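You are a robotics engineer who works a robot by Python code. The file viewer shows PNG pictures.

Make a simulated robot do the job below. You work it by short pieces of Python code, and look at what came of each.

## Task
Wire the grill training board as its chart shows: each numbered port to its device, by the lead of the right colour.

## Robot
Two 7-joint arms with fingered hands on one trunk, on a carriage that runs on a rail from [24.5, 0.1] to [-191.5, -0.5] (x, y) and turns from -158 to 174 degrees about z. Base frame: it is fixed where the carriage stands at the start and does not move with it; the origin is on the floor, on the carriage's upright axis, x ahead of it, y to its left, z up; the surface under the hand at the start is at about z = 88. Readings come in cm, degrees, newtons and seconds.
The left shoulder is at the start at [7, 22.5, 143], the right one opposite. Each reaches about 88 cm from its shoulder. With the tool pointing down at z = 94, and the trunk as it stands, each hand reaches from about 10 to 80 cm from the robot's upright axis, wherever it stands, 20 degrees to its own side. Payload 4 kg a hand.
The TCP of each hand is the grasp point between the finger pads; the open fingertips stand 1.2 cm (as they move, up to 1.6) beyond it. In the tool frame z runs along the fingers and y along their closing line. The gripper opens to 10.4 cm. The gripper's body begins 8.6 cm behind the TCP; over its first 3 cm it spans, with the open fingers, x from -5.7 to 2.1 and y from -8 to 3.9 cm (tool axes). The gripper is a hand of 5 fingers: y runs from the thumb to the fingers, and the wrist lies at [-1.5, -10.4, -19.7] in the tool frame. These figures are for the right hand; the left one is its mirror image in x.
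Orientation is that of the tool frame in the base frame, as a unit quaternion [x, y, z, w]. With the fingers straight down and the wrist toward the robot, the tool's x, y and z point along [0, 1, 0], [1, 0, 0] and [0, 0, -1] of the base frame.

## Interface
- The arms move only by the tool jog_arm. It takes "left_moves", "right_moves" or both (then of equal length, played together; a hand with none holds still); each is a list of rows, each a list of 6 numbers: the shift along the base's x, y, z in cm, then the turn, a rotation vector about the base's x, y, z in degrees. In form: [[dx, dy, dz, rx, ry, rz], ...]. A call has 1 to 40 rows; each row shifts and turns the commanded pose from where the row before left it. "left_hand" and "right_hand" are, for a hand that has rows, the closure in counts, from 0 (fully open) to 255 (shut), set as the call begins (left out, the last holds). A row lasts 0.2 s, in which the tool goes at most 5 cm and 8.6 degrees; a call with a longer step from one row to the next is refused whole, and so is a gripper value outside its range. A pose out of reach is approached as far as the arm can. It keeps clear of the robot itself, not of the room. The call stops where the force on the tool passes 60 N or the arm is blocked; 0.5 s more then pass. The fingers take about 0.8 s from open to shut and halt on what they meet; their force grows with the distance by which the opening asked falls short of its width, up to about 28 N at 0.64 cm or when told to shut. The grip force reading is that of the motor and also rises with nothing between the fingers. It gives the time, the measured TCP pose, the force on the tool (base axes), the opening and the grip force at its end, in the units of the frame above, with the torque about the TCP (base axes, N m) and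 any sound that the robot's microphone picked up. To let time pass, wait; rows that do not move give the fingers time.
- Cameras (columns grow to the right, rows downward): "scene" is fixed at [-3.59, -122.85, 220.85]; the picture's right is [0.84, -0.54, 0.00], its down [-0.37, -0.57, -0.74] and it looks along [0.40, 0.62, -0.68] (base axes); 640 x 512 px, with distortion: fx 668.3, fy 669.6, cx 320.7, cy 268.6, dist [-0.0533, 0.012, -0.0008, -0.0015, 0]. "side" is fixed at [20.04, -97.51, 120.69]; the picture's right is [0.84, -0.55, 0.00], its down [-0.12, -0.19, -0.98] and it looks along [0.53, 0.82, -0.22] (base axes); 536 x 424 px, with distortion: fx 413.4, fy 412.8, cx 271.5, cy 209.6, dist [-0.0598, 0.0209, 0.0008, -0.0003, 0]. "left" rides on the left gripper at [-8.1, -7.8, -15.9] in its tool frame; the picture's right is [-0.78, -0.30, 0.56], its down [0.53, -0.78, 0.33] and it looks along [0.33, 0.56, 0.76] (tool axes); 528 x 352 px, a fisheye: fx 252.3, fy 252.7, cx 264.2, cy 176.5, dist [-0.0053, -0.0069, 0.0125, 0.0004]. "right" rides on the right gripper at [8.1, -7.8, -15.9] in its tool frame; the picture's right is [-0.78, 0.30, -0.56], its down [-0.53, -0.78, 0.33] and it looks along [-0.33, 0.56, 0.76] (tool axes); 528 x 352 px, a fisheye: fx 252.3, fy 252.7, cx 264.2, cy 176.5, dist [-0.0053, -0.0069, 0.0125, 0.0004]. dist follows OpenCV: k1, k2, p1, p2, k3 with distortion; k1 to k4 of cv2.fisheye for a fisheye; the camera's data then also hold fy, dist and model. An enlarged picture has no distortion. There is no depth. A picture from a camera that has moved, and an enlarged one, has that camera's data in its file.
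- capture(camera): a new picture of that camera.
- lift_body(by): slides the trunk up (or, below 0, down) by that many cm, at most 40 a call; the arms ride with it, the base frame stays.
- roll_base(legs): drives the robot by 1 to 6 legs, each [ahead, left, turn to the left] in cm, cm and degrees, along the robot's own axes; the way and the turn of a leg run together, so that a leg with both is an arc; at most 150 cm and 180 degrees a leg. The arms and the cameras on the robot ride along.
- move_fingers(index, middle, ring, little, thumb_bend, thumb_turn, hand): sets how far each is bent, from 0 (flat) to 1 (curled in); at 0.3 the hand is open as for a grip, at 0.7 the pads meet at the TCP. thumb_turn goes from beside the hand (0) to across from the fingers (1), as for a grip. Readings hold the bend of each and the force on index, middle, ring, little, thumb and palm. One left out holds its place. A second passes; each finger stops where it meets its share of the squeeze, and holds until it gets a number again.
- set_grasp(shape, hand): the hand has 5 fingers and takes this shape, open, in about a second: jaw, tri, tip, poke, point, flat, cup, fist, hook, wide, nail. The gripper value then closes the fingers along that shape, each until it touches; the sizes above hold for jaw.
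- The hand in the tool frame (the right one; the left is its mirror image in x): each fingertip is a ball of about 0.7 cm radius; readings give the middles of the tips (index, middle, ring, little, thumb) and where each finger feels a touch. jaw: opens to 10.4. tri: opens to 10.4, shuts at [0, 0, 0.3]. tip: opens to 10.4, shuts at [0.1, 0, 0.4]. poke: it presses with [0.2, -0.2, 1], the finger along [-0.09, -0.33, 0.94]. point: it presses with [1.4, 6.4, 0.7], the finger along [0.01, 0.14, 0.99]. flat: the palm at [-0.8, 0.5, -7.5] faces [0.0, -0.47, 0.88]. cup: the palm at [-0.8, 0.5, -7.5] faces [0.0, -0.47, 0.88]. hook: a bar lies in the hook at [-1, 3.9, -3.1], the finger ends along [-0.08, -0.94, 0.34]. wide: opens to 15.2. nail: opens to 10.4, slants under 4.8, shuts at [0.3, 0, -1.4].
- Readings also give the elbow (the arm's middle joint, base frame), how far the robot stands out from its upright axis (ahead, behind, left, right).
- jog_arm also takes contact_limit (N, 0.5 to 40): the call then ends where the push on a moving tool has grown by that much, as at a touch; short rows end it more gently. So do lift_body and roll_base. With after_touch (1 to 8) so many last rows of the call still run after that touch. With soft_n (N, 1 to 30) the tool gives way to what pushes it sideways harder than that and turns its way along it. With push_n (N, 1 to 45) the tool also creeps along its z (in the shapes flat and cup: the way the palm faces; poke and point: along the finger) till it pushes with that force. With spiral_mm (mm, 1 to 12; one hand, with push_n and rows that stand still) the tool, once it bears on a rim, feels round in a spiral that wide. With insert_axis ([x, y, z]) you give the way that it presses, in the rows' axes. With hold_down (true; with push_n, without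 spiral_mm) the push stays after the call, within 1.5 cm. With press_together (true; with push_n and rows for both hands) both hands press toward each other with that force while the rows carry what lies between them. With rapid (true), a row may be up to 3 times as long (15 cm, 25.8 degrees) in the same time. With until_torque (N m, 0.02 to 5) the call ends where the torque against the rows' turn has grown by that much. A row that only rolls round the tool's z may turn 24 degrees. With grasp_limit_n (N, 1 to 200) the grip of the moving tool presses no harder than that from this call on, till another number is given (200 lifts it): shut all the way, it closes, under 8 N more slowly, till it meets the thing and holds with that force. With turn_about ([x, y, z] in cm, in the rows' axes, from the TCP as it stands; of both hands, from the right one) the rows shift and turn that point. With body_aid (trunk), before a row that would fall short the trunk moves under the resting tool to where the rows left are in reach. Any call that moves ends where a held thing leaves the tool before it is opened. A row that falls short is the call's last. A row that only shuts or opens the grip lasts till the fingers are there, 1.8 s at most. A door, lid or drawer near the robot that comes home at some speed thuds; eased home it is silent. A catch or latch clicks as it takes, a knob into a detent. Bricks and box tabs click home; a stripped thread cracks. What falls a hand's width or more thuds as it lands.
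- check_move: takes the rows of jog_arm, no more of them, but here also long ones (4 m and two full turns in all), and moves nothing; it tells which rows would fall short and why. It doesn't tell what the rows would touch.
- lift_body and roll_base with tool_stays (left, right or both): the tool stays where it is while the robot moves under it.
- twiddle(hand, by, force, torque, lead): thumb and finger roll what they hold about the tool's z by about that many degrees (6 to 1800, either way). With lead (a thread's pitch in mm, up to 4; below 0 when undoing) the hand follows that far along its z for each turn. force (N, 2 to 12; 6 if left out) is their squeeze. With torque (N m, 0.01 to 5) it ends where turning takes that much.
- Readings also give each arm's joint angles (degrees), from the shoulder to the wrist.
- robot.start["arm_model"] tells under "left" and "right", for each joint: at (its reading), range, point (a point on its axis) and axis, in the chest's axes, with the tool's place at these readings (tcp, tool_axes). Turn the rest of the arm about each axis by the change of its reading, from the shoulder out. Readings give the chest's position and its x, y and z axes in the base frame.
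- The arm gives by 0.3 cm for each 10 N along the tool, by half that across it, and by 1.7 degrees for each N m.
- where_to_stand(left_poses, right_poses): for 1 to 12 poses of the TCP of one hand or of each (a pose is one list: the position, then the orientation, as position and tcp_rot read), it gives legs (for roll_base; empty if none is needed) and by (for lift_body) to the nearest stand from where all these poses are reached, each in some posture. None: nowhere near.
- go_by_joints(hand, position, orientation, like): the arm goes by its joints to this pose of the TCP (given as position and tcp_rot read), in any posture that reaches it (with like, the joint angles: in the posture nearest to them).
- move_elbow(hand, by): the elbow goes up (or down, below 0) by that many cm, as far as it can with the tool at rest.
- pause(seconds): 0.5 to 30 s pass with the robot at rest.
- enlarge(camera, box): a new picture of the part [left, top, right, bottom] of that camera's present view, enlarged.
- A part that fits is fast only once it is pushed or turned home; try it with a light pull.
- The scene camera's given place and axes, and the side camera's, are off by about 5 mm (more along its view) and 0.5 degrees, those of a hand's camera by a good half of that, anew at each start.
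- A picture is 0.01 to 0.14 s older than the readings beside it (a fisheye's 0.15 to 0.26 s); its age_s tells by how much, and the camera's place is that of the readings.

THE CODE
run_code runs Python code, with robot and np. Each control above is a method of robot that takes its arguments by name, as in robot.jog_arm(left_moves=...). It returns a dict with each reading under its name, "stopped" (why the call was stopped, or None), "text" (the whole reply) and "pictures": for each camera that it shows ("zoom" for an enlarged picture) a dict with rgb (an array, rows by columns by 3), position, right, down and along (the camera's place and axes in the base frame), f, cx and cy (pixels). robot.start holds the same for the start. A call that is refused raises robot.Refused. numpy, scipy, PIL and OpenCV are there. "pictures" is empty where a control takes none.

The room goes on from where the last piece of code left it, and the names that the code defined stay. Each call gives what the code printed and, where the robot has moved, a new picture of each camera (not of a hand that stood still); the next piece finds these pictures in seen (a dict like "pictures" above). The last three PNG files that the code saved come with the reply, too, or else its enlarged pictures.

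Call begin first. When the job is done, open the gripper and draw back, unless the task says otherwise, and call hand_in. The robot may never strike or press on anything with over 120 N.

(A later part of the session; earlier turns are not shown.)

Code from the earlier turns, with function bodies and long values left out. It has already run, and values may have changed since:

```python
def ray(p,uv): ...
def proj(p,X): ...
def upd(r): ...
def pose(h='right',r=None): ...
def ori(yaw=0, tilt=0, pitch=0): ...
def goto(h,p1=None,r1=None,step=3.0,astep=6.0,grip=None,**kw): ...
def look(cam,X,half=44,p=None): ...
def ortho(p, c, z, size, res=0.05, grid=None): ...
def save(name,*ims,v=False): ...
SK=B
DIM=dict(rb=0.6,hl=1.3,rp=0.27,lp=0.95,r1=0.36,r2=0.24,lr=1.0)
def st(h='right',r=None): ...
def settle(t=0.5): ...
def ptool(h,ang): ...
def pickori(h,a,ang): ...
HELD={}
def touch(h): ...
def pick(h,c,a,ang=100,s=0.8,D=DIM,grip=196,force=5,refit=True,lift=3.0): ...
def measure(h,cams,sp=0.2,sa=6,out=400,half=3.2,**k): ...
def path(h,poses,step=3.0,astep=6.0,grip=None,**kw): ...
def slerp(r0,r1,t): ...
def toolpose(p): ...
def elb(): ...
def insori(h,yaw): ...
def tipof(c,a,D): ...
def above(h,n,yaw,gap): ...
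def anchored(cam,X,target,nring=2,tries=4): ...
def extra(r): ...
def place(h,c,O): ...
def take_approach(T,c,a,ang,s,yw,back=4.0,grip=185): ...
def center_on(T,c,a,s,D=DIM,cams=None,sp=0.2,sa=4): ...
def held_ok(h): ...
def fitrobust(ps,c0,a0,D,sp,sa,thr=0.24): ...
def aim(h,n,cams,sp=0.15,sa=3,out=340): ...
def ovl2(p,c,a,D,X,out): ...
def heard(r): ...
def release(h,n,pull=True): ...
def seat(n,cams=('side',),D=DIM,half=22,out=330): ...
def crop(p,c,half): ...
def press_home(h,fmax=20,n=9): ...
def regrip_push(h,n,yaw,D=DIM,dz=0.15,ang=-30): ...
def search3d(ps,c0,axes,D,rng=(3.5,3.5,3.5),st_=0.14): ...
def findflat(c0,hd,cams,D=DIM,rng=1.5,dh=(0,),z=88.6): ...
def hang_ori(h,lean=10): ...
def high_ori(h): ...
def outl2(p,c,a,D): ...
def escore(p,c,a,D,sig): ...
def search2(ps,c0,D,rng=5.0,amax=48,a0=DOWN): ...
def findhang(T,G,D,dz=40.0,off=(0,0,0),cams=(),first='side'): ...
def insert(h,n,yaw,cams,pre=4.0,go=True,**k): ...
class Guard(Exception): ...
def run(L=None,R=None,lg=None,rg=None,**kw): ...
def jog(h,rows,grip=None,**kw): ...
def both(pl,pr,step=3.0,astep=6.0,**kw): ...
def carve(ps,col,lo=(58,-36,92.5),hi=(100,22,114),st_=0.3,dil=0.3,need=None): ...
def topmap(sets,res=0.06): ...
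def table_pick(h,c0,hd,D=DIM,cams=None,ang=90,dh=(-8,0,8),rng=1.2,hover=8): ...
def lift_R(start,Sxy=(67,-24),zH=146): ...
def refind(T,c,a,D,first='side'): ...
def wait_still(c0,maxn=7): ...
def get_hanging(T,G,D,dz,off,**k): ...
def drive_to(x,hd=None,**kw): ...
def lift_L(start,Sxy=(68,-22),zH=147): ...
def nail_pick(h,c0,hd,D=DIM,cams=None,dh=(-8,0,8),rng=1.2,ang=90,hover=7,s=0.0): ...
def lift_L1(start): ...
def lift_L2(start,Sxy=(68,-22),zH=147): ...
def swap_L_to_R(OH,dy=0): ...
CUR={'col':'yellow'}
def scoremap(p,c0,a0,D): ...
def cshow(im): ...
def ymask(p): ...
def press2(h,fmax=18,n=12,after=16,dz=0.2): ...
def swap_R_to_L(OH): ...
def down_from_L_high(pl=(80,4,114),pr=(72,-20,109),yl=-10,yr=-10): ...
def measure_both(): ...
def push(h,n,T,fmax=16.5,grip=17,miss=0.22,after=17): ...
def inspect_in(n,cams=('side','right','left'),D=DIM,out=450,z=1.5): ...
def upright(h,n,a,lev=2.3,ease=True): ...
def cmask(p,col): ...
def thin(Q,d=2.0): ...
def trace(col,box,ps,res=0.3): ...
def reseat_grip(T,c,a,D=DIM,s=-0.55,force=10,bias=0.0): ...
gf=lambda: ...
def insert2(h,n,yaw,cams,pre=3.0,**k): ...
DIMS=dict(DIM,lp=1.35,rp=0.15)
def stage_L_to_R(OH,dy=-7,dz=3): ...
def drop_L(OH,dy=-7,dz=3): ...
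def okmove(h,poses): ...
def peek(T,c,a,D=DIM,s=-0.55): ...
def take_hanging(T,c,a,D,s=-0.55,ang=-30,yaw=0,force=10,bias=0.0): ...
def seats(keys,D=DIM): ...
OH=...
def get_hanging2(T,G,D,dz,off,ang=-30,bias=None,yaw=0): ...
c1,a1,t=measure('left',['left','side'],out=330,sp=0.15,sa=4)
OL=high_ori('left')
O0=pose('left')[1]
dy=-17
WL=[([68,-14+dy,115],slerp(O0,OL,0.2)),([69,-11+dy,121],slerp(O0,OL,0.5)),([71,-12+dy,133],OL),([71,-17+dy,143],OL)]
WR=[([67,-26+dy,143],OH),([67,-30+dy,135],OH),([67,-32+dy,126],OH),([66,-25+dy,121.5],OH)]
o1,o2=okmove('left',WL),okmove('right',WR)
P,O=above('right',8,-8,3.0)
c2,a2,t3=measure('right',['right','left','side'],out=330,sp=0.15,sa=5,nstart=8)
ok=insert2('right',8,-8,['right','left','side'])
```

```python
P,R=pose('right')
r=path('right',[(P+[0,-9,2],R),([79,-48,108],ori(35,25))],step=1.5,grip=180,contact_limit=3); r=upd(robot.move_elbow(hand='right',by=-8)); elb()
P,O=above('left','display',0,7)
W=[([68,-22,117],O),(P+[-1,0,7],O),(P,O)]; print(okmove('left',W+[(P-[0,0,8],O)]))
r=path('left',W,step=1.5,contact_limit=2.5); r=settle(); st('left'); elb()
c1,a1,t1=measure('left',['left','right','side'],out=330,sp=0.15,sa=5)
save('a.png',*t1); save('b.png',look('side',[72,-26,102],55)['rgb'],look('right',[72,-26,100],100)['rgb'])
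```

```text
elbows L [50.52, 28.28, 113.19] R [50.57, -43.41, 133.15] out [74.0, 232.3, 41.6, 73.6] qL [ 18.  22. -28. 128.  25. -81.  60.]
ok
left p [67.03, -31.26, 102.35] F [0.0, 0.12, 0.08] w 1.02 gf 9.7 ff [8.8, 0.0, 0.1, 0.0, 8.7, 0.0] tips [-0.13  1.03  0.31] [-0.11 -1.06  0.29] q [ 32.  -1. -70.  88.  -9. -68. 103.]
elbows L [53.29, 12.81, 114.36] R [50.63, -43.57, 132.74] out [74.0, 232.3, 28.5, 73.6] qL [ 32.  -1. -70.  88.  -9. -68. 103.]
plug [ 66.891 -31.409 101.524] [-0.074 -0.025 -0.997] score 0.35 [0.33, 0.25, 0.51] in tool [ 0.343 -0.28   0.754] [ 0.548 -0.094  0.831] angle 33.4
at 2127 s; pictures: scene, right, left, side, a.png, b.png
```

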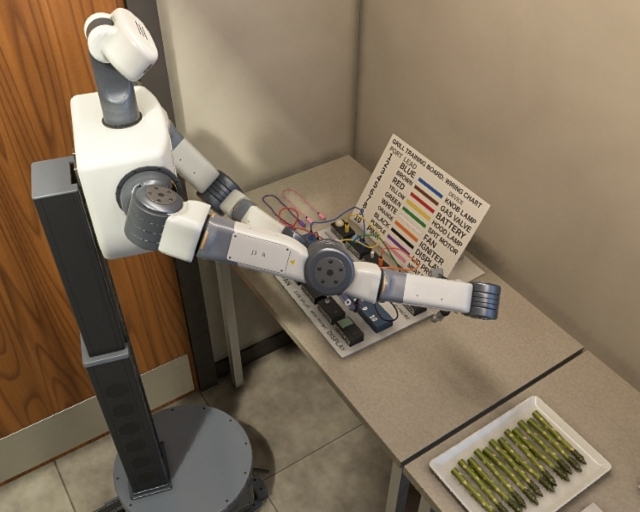

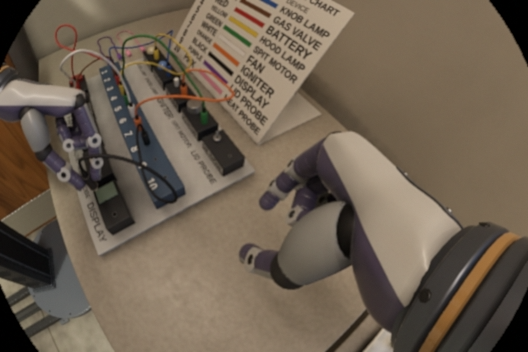

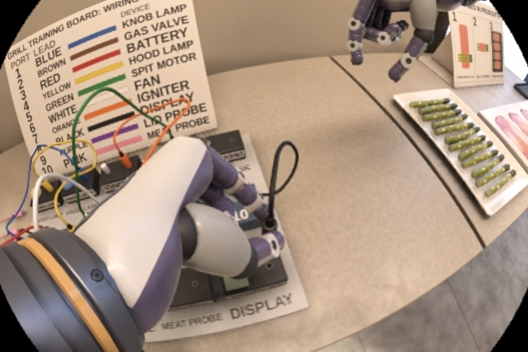

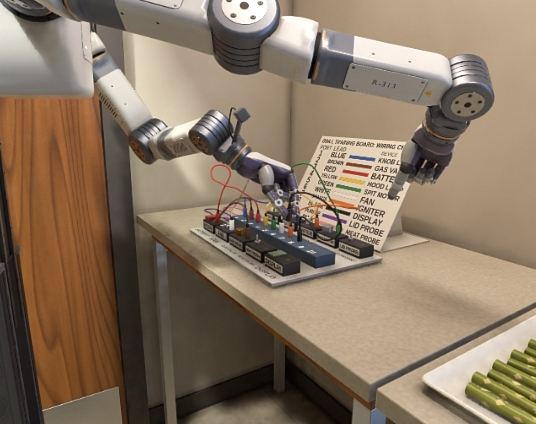

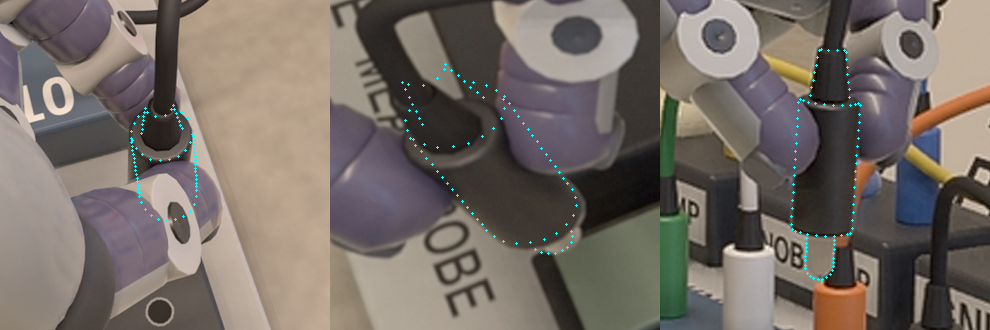

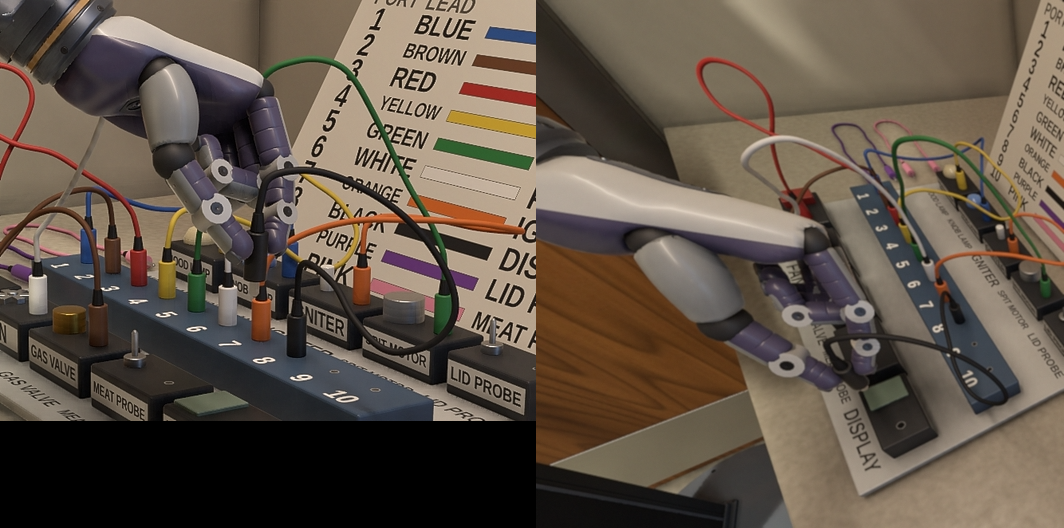

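```python
C1=[72,-26,104]; ims=[]
O=insori('left',0)
r=goto('left',[64,-27,119],O,step=1.5,contact_limit=2.0); r=settle(); st('left'); ims.append(np.hstack([look('side',C1,65)['rgb'][:420],look('right',C1,110)['rgb'][:420]]))
O2=insori('left',40); print(okmove('left',[([64,-27,119],O2),([64,-29,108],O2),above('left','display',40,-1)]))
O3=insori('left',-50); print(okmove('left',[([64,-27,119],O3),([64,-29,108],O3),above('left','display',-50,-1)]))
save('a.png',*ims,v=True)
```

```text
left p [63.96, -26.92, 118.95] F [-0.35, 0.46, -0.39] w 1.02 gf 9.6 ff [8.9, 0.0, 0.0, 0.0, 8.8, 0.0] tips [-0.13  1.03  0.31] [-0.03 -1.11  0.12] q [ 39.  -1. -66. 114.  -5. -96.  95.]
row 3: the arm would meet the robot's body; short by 9.0 cm and 0.0 de
ok
at 2136 s; pictures: scene, left, side, a.png
```

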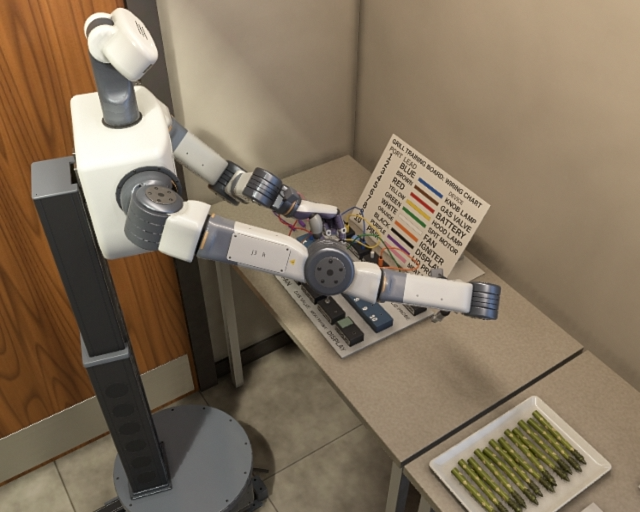

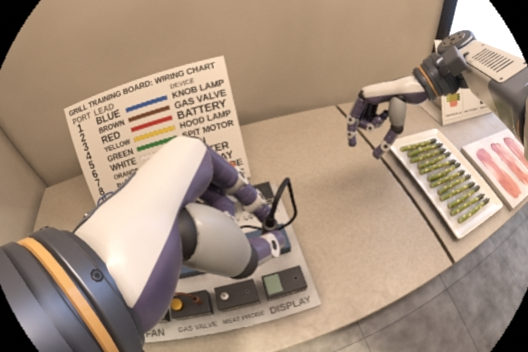

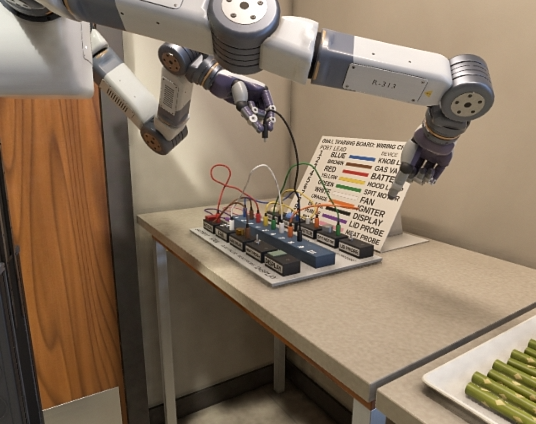

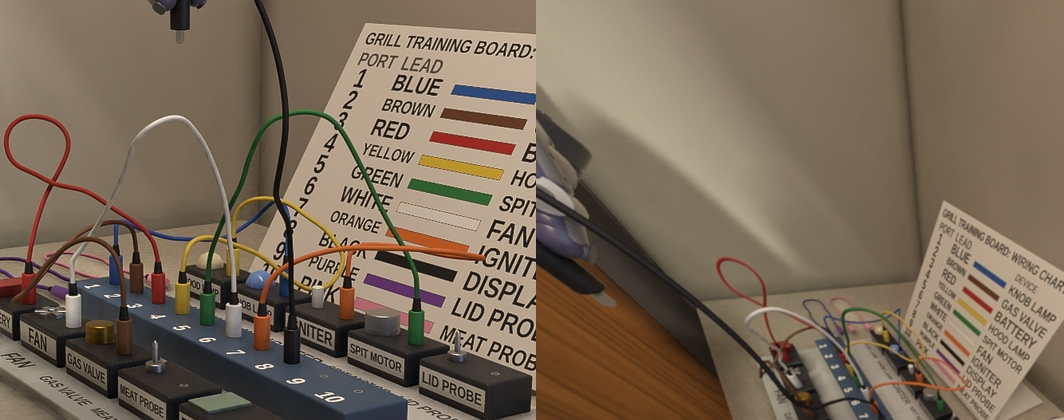

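```python
yw=-15; O=insori('left',yw); P,_=above('left','display',yw,5)
W=[([60,-34,113],O),([57.5,-38,103],O),([58,-37.5,100.5],O),([63,-34,100.5],O),(P,O)]
o=okmove('left',W+[(P-[0,0,6],O)]); print(o); ims=[]
if o=='ok':
    r=path('left',W[:3],step=1.5,contact_limit=2.0); r=settle(); st('left'); ims.append(np.hstack([look('side',C1,65)['rgb'][:420],look('right',C1,110)['rgb'][:420]]))
    r=path('left',W[3:],step=1.0,contact_limit=2.0); r=settle(); st('left'); ims.append(np.hstack([look('side',C1,65)['rgb'][:420],look('right',C1,110)['rgb'][:420]]))
    save('a.png',*ims,v=True)
```

```text
ok
left p [58.25, -37.45, 100.43] F [-0.03, 0.21, 0.21] w 0.94 gf 9.8 ff [8.2, 0.0, 0.0, 0.0, 8.3, 0.0] tips [-0.09  1.07  0.33] [-0.07 -0.99  0.28] q [ 43.  -7. -92.  81.  -5. -62. 114.]
left p [67.08, -31.18, 100.06] F [-0.09, 0.11, -0.06] w 0.94 gf 10.5 ff [8.3, 0.0, 0.0, 0.1, 8.2, 0.0] tips [-0.09  1.07  0.33] [-0.07 -0.99  0.28] q [ 48.   6. -90.  86.   1. -53. 111.]
at 2152 s; pictures: scene, left, side, a.png
```

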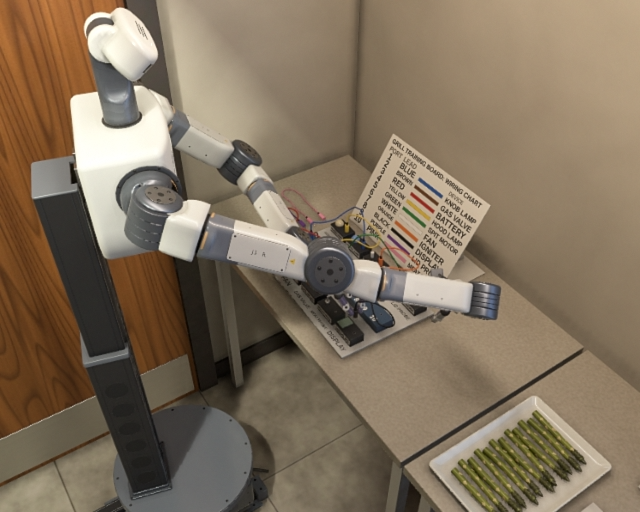

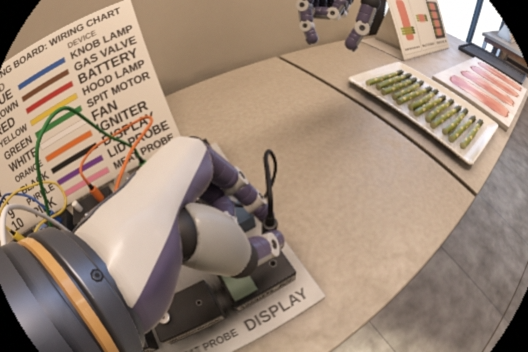

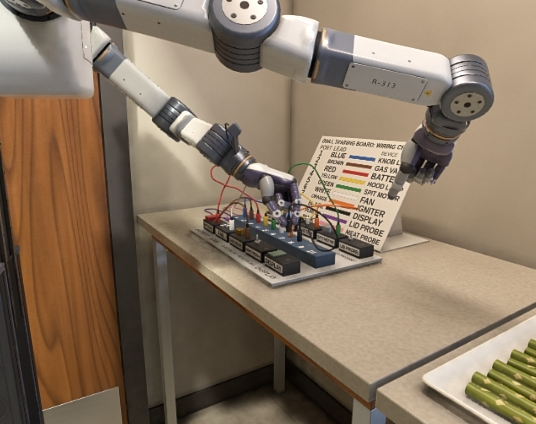

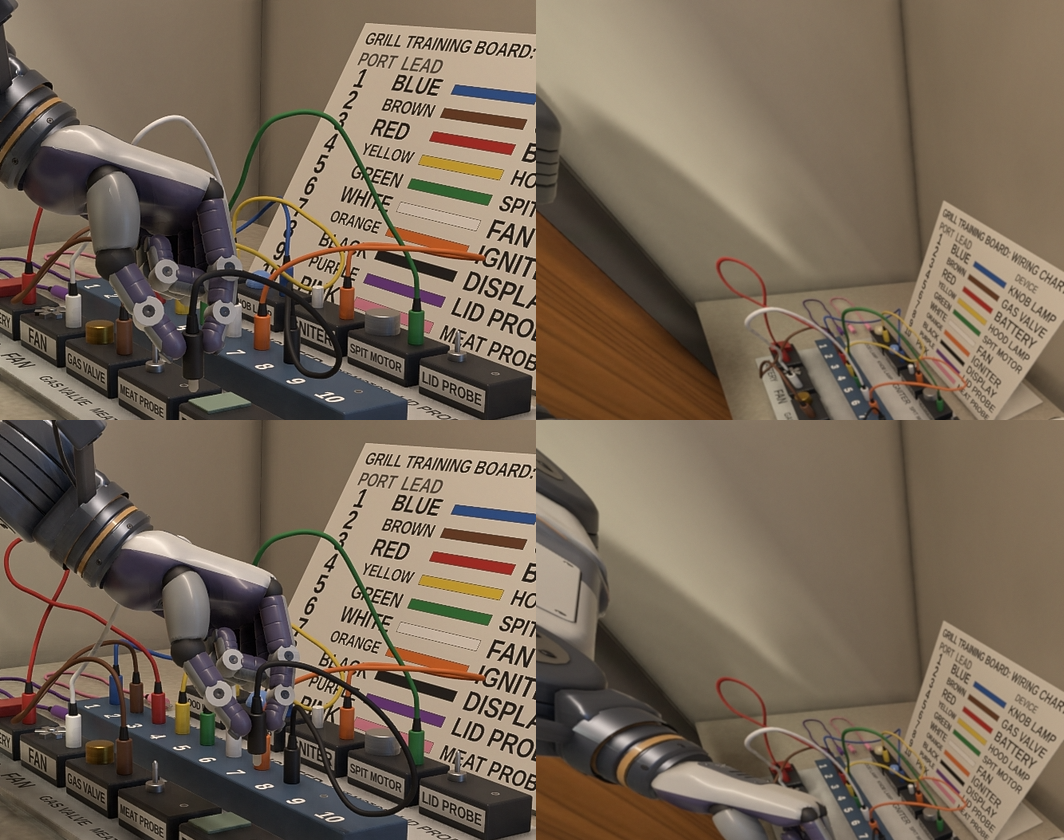

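```python
r=goto('right',[76,-49,106],ori(30,28)); r=settle()
c1,a1,t1=measure('left',['left','right','side'],out=330,sp=0.15,sa=5); save('b.png',*t1)
ok=insert2('left','display',yw,['left','right','side']); print(ok); elb()
```

```text
plug [ 66.899 -31.323  99.3  ] [ 0.074  0.057 -0.996] score 0.42 [0.36, 0.37, 0.57] in tool [ 0.394 -0.185  0.835] [ 0.612 -0.034  0.79 ] angle 37.8
tip-socket [ 0.001 -0.204  1.119] axis [-0.018 -0.033 -0.999] scores [0.36, 0.41, 0.54] anch [2, 1, 1]
0.01:-0.4 0.42:2.4 0.52:3.2 0.59:3.6(-1.3,0.9) 0.61:5.1 0.86:6.4 0.78:7.5 0.86:10.4(1.3,0.7) 1.32:9.4*snap 1.34:9.6(0.1,1.5) 1.38:13.0 1.41:15.4(-0.4,1.9) 1.55:18.1(-0.6,2.0)
pull [0.56, -3.04, 0.51] []
left p [68.16, -25.96, 98.03] F [0.1, -0.2, -0.2] w 2.02 gf 0.0 ff [0.0, 0.1, 0.0, 0.0, 0.0, 0.0] tips [-0.01  1.79  0.43] [-0.04 -1.78  0.27] q [ 46.  16. -89.  90.   1. -45. 114.]
seat display off [-0.036 -0.01  -0.037] axis [-0.038 -0.072 -0.997] 0.45
True
elbows L [61.17, 20.89, 119.49] R [47.01, -45.13, 128.42] out [71.7, 232.3, 35.9, 73.6] qL [ 46.  16. -89.  90.   1. -45. 114.]
at 2175 s; pictures: scene, right, left, side, b.png, a.png
```

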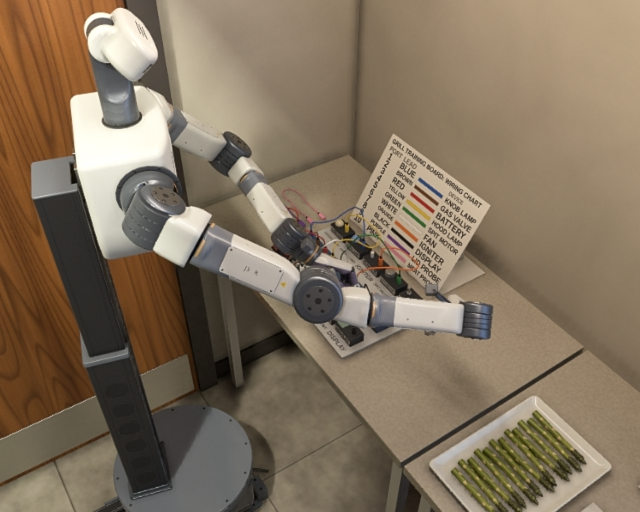

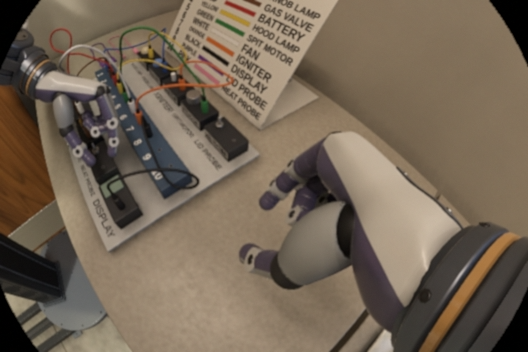

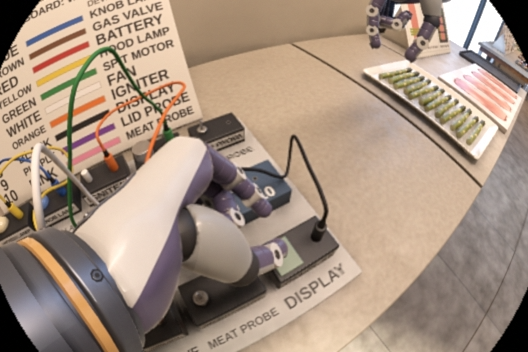

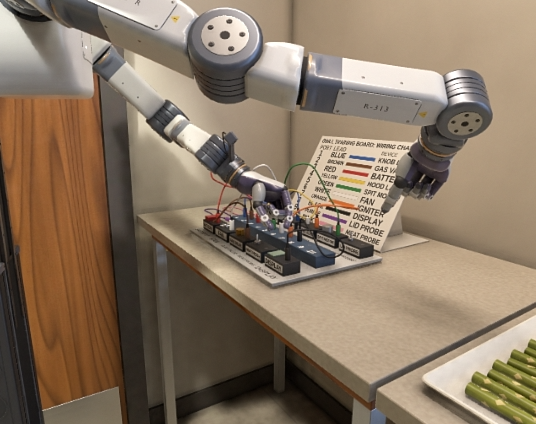

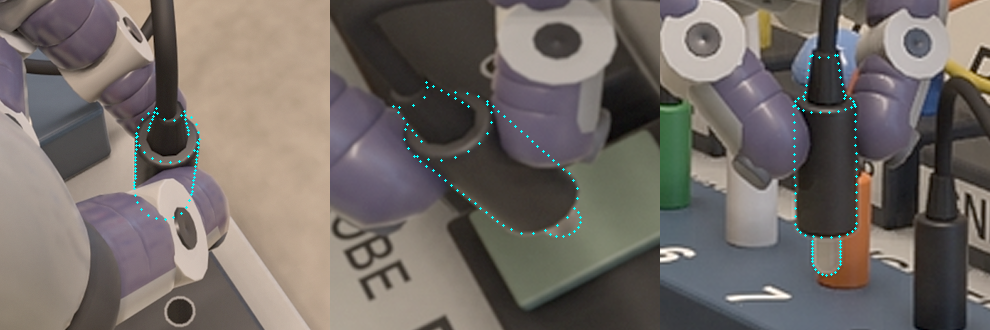

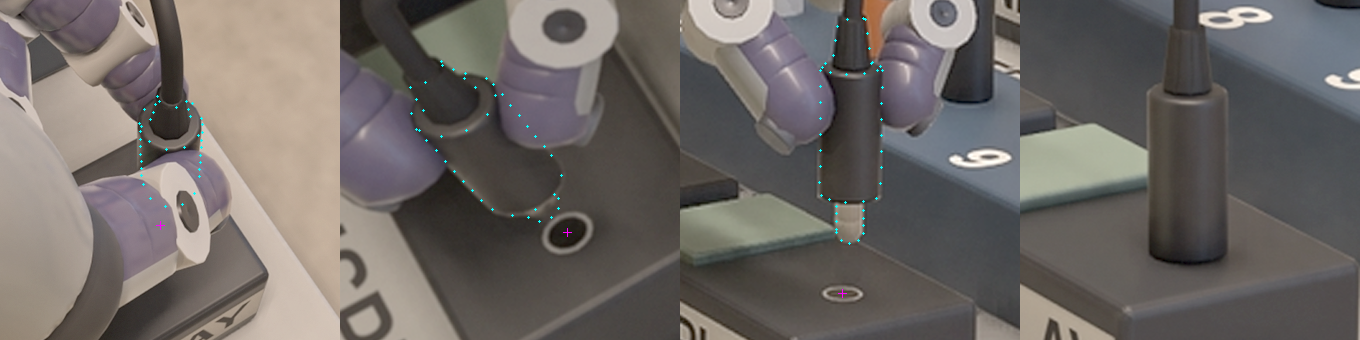

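```python
P,R=pose('left')
r=goto('left',P+[-3,-1,14],R,step=1.5,contact_limit=3); r=goto('left',[68,-20,118],ori(-10,-30),grip=180); r=settle(); elb()
C2=[75,-28,96]; zs=look('side',C2,36); zr=look('right',C2,60); zl=look('left',C2,70)
save('a.png',zs['rgb'],zr['rgb'],zl['rgb'])
```

```text
elbows L [66.98, 23.52, 128.82] R [46.82, -45.28, 128.45] out [71.7, 232.3, 40.2, 73.6] qL [ 64.  23. -79. 119.  28. -79. 107.]
at 2184 s; pictures: scene, left, side, a.png
```

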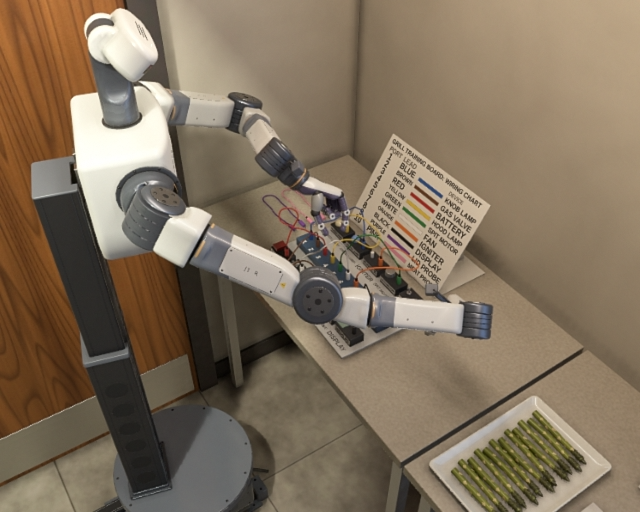

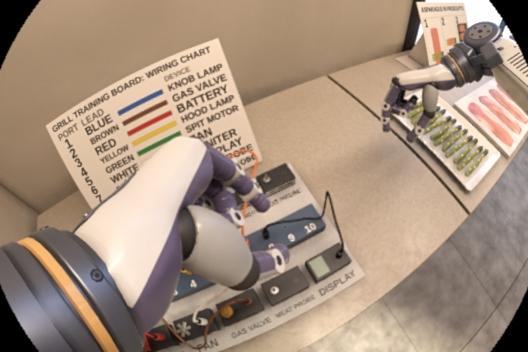

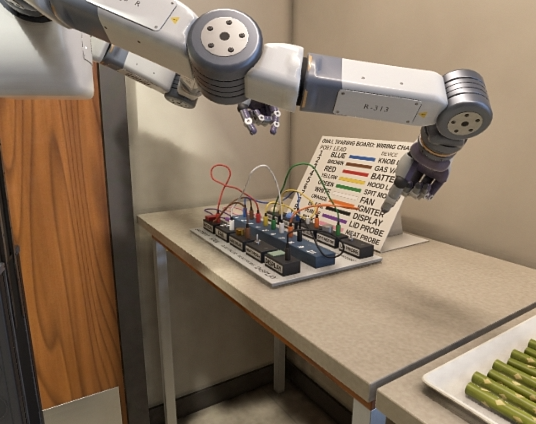

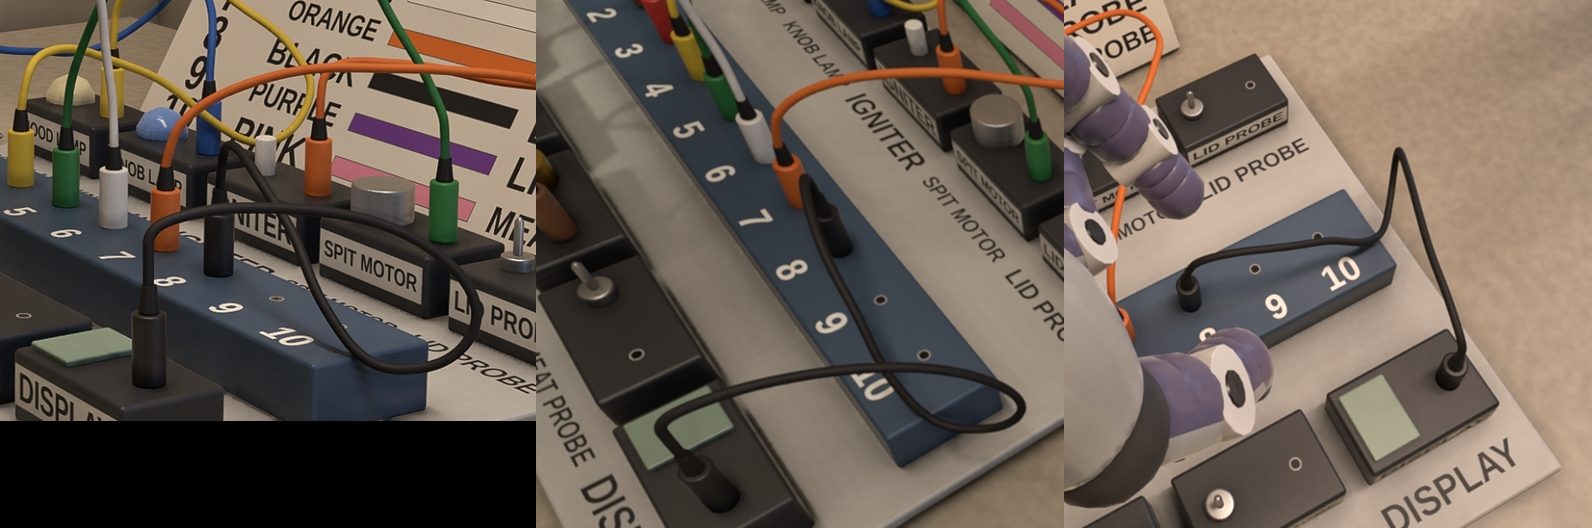

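```python
def polyd(uv,pl):
    pl=np.array(pl,float); A=pl[:-1]; B=pl[1:]; d=B-A
    t=np.clip(((uv[:,None]-A)*d).sum(2)/(d*d).sum(1),0,1); return np.linalg.norm(uv[:,None]-(A+t[...,None]*d),axis=2).min(1)
def tri_poly(p0,pts,others,c0,rng=16):
    out=[]
    for uv in pts:
        v=ray(p0,uv); d0=(np.array(c0)-p0['position'])@v; Q=p0['position']+np.outer(d0+np.arange(-rng,rng,0.05),v)
        e=sum(polyd(proj(p,Q),pl)**2 for p,pl in others); k=e.argmin(); out.append(np.r_[Q[k],np.sqrt(e[k])])
    return np.round(np.array(out),1)
ps_=[(222,165),(232,146),(255,170),(285,235),(310,295),(340,340),(380,366),(420,369),(460,353),(478,315),(465,275),(425,243),(360,220),(270,207),(200,208),(165,218),(149,240)]
pr_=np.array([(818,200),(808,178),(812,230),(835,290),(865,345),(895,395),(925,420),(975,429),(1015,420),(1021,402),(995,380),(940,368),(860,368),(760,378),(690,395),(665,412),(668,435),(680,455)])-[536,0]
pl_=np.array([(1187,275),(1200,262),(1250,249),(1310,243),(1360,243),(1385,230),(1393,190),(1399,150),(1410,180),(1425,240),(1445,300),(1461,340),(1458,358)])-[1064,0]
print(tri_poly(zs,ps_,[(zr,pr_),(zl,pl_)],C2)); print(SK[9],SK[10],SK['lid'],SK['meat'])
```

```text
[[ 76.6 -22.3  96.6   0.8]
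 [ 76.2 -23.5  97.8   3.2]
 [ 75.  -26.6  97.6   0.7]
 [ 74.4 -29.2  95.8   2.7]
 [ 74.5 -30.8  93.8   3.6]
 [ 76.4 -30.3  91.6   3.6]
 [ 75.5 -33.7  91.7   1.6]
 [ 76.5 -34.7  91.7   1.8]
 [ 77.6 -35.6  92.4   2.4]
 [ 78.  -36.   93.9   3.7]
 [ 77.5 -35.7  95.4   4.5]
 [ 76.3 -34.9  96.6   2.2]
 [ 74.2 -33.7  97.5   0.6]
 [ 71.3 -32.3  98.    0.1]
 [ 68.9 -31.4  98.1   1.6]
 [ 67.6 -31.1  97.9   2.2]
 [ 67.  -30.9  97.1   2.5]]
[ 76.681 -25.931  92.02 ] [ 76.563 -29.934  92.02 ] [ 87.538 -31.968  92.02 ] [ 67.063 -22.546  92.02 ]
at 2184 s; pictures: none, as the robot has not moved
```

```python
O=ori(0,0)
r=goto('right',[78.5,-36,104],O,grip=245); r=upd(robot.move_elbow(hand='right',by=-8))
r=path('right',[([78.5,-28.5,100],O),([78.2,-28.5,93.5],O)],step=1.0,contact_limit=2.5); st('right')
if not r['stopped']:
    r=goto('right',[73.6,-29,93.4],O,step=0.7,contact_limit=2.5); r=settle(); st('right')
za=look('side',C2,36)['rgb']
P=pose('right')[0]; r=path('right',[(P+[3.5,0,1.5],O),(P+[4,0,9],O)],step=1.0,contact_limit=2.5); r=goto('right',[76,-44,107],ori(15,28),grip=180); r=settle()
zs=look('side',C2,36); zr=look('right',C2,60); zl=look('left',C2,70)
save('a.png',za,zs['rgb'],zr['rgb'],zl['rgb'])
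```

```text
right p [78.23, -28.48, 93.57] F [-0.2, 0.2, -0.1] w 0.6 gf 0.1 ff [0.0, 0.0, 0.1, 0.0, 0.0, 0.1] tips [0.09 0.91 0.35] [-0.01 -0.97  0.24] q [ 21.  12. -24.  81.  14. -59.   8.]
right p [73.55, -28.98, 93.27] F [0.07, 0.15, 0.08] w 0.6 gf 0.1 ff [0.0, 0.0, 0.1, 0.0, 0.0, 0.1] tips [0.09 0.91 0.35] [-0.01 -0.97  0.24] q [ 13.  16. -23.  91.  14. -60.   9.]
at 2204 s; pictures: scene, right, side
```

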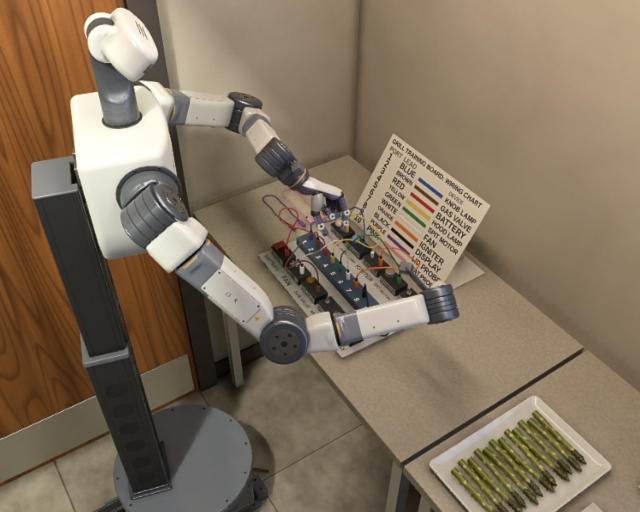

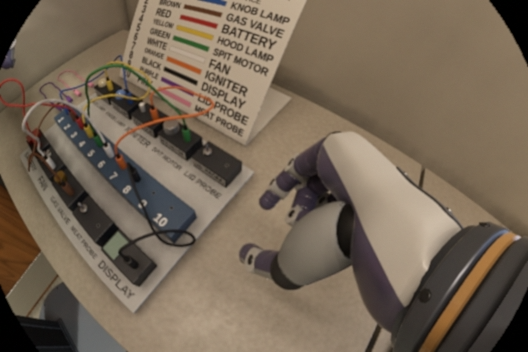

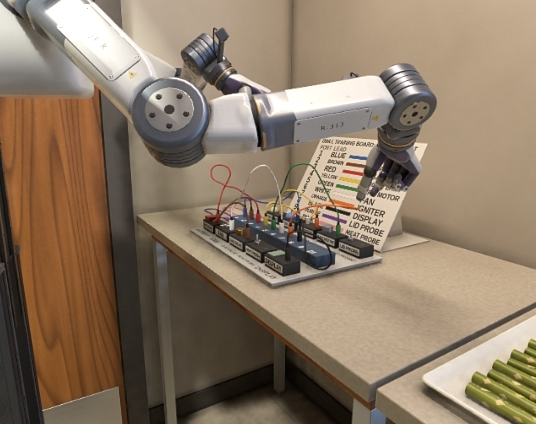

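```python
save('d.png',za,zs['rgb'],zr['rgb']); save('b.png',seats([8,'display',7,'gas',2,'spit']))
```

```text
seat 8 off [-0.022 -0.017 -0.065] axis [ 0.003 -0.006 -1.   ] 0.56
seat display off [-0.032  0.001 -0.049] axis [-0.033 -0.08  -0.996] 0.47
seat 7 off [ 0.014 -0.024 -0.022] axis [-0.032 -0.024 -0.999] 0.5
seat gas off [-0.014  0.023  0.046] axis [-0.003 -0.03  -1.   ] 0.49
seat 2 off [-0.006  0.002  0.083] axis [-0.007 -0.035 -0.999] 0.64
seat spit off [-0.     0.03   0.031] axis [-0.016 -0.034 -0.999] 0.63
at 2204 s; pictures: d.png, b.png
```

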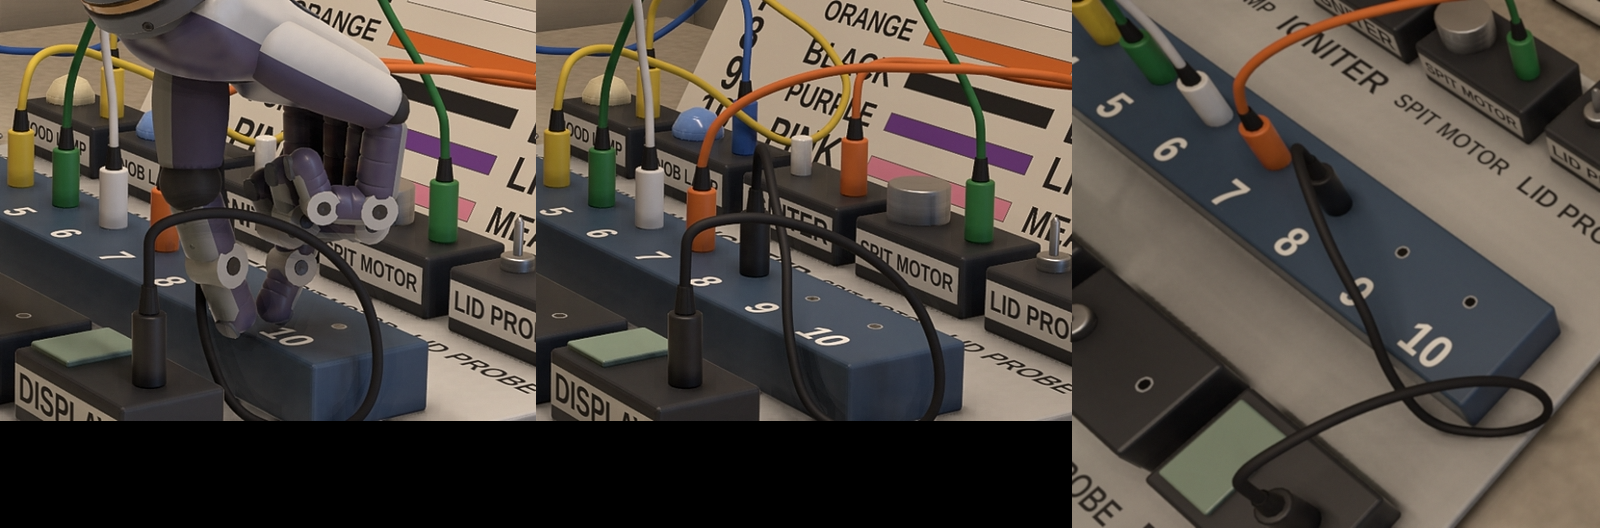

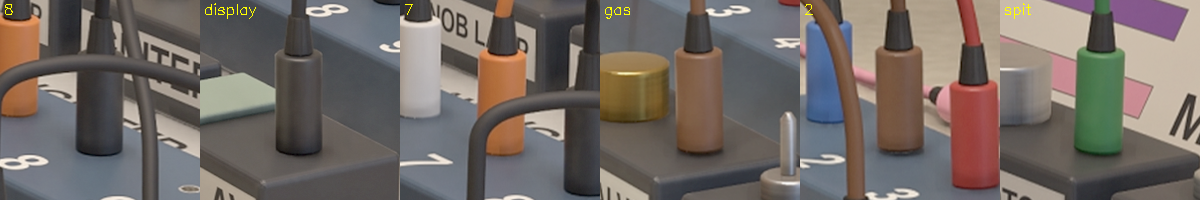

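```python
CUR['col']='purple'
r=upd(robot.move_elbow(hand='left',by=-15)); elb()
r=path('left',[([76,-2,121],ori(-5,-25)),([80,16,118],ori(0,-5))],step=2.5); elb()
r=goto('left',[79,21,103],ori(0,0),step=2,grip=170,contact_limit=3); r=settle(); elb()
z=look('left',[80,17.3,88.6],70); im=ortho(z,[82,19],88.6,(16,18),res=0.035,grid=2)
c,a,t=findflat(np.array([77.7,17.3]),-88,['left'],DIMS,rng=1.0,dh=(-6,0,6)); c_,a_,t_=findflat(np.array([81.4,17.3]),-90,['left'],DIMS,rng=1.0,dh=(-6,0,6))
save('a.png',im,*t,*t_)
```

```text
elbows L [54.6, 17.6, 114.53] R [39.73, -43.82, 119.93] out [68.8, 232.3, 32.3, 73.6] qL [ 31.   6. -47. 119.  10. -92.  71.]
elbows L [50.75, 25.44, 112.33] R [39.5, -43.86, 119.93] out [68.9, 232.3, 37.8, 73.6] qL [  19.   16.    7.  125.   13. -108.   17.]
elbows L [40.01, 28.63, 109.88] R [39.5, -43.86, 119.93] out [68.9, 232.3, 41.1, 73.6] qL [ -2.  16.  10. 117.   9. -81.  12.]
plug [77.826 17.3   88.6  ] heading -84.8 score 0.50
plug [81.415 17.209 88.6  ] heading -91.4 score 0.52
at 2225 s; pictures: scene, left, side, a.png
```

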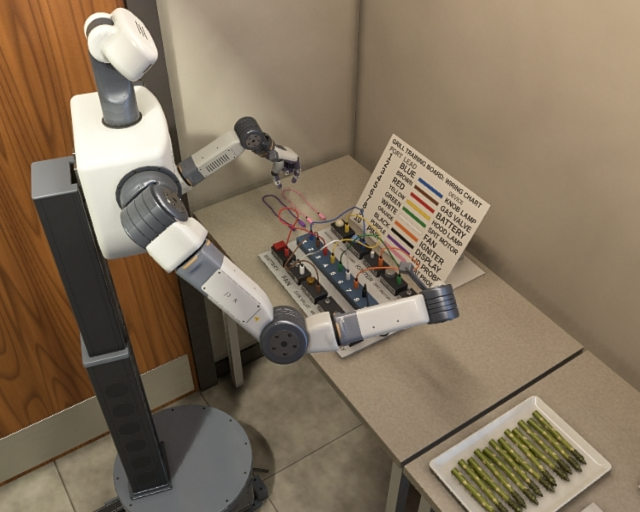

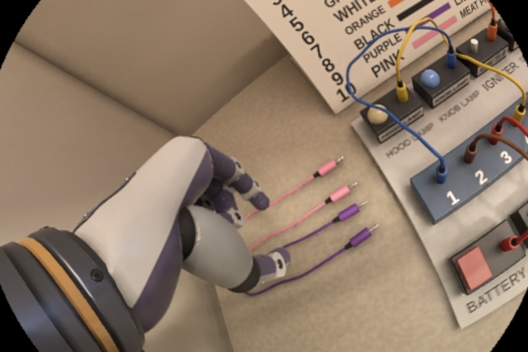

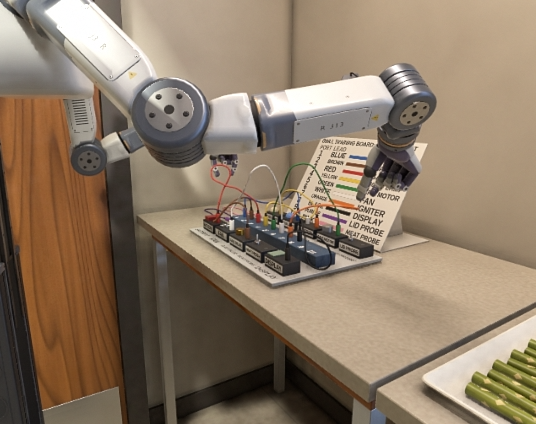

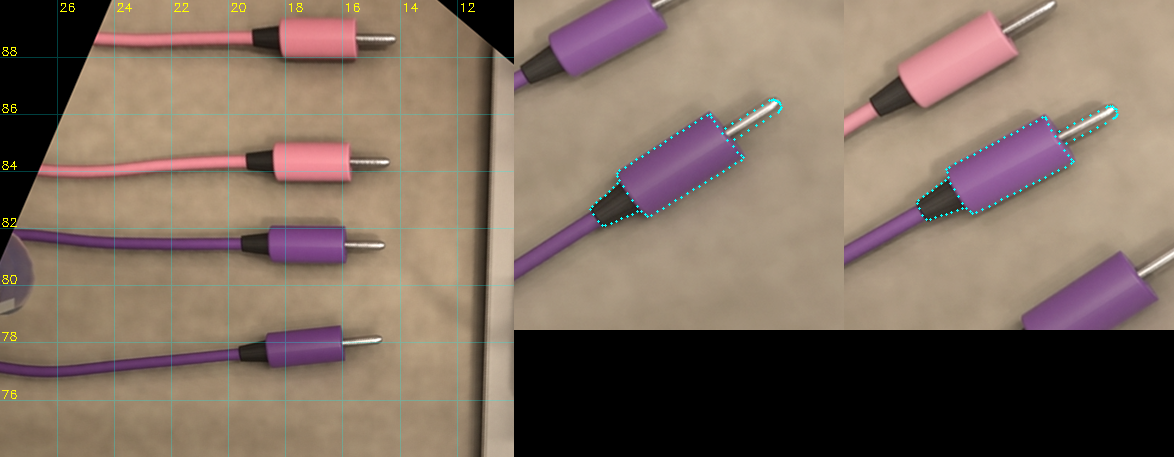

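```python
r=upd(robot.move_elbow(hand='left',by=-4))
ok=nail_pick('left',np.array([77.8,17.3]),-85,DIMS,gr=206,rng=0.8); print(ok); elb()
```

```text
plug [77.755 17.386 88.6  ] heading -83.4 score 0.47
tips [-0.29  1.84 -1.31] [-0.25 -1.75 -1.52] 1.92
refit [77.713 17.287 88.6  ] 0.47 [ 0.01  -0.109 -2.306]
STOPPED: stopped in row 4 (left hand): the force on the tool changed by as much as was asked; the commanded pose now li
left p [77.72, 17.46, 87.83] F [0.7, -1.1, -0.1] w 1.92 gf 0.1 ff [0.0, 0.0, 0.0, 0.0, 0.0, 0.0] tips [-0.35  1.67 -1.36] [-0.25 -1.75 -1.52] q [ -6.  11.  -1.  97.  -6. -57.  29.]
left p [77.62, 17.59, 87.59] F [-0.34, -0.03, 0.17] w 1.92 gf 0.1 ff [0.0, 0.0, 0.0, 0.0, 0.0, 0.0] tips [-0.35  1.67 -1.36] [-0.25 -1.75 -1.52] q [ -6.  11.  -1.  96.  -6. -56.  29.]
left p [77.58, 17.49, 87.24] F [-0.2, -0.1, 3.08] w 0.82 gf 4.7 ff [4.6, 0.0, 0.0, 0.1, 5.1, 0.0] tips [-0.43  0.93 -1.43] [-0.36 -1.27 -1.58] q [ -6.  11.  -1.  96.  -6. -56.  29.]
[[-0.3, 0.48, -1.36], None, None, None, [-0.3, -0.74, -1.39]]
left p [77.73, 17.69, 90.47] F [0.02, -0.18, -0.22] w 0.63 gf 5.2 ff [4.6, 0.0, 0.0, 0.1, 4.4, 0.0] tips [-0.33  0.93 -1.29] [-0.36 -1.24 -1.48] q [ -6.  14.  -2. 101.  -4. -62.  30.]
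[[-0.17, 0.35, -1.13], None, None, None, [-0.25, -0.87, -1.32]]
plug [77.333 17.293 91.639] [ 0.058 -0.998 -0.027] score 0.48 [0.46] in tool [-0.329 -0.44  -1.17 ] [-0.998 -0.061  0.029] angle -88.4
True
elbows L [36.82, 28.07, 109.71] R [39.46, -43.69, 119.79] out [68.9, 232.3, 37.5, 73.6] qL [ -6.  14.  -2. 101.  -4. -62.  30.]
at 2241 s; pictures: scene, left, side, a.png
```

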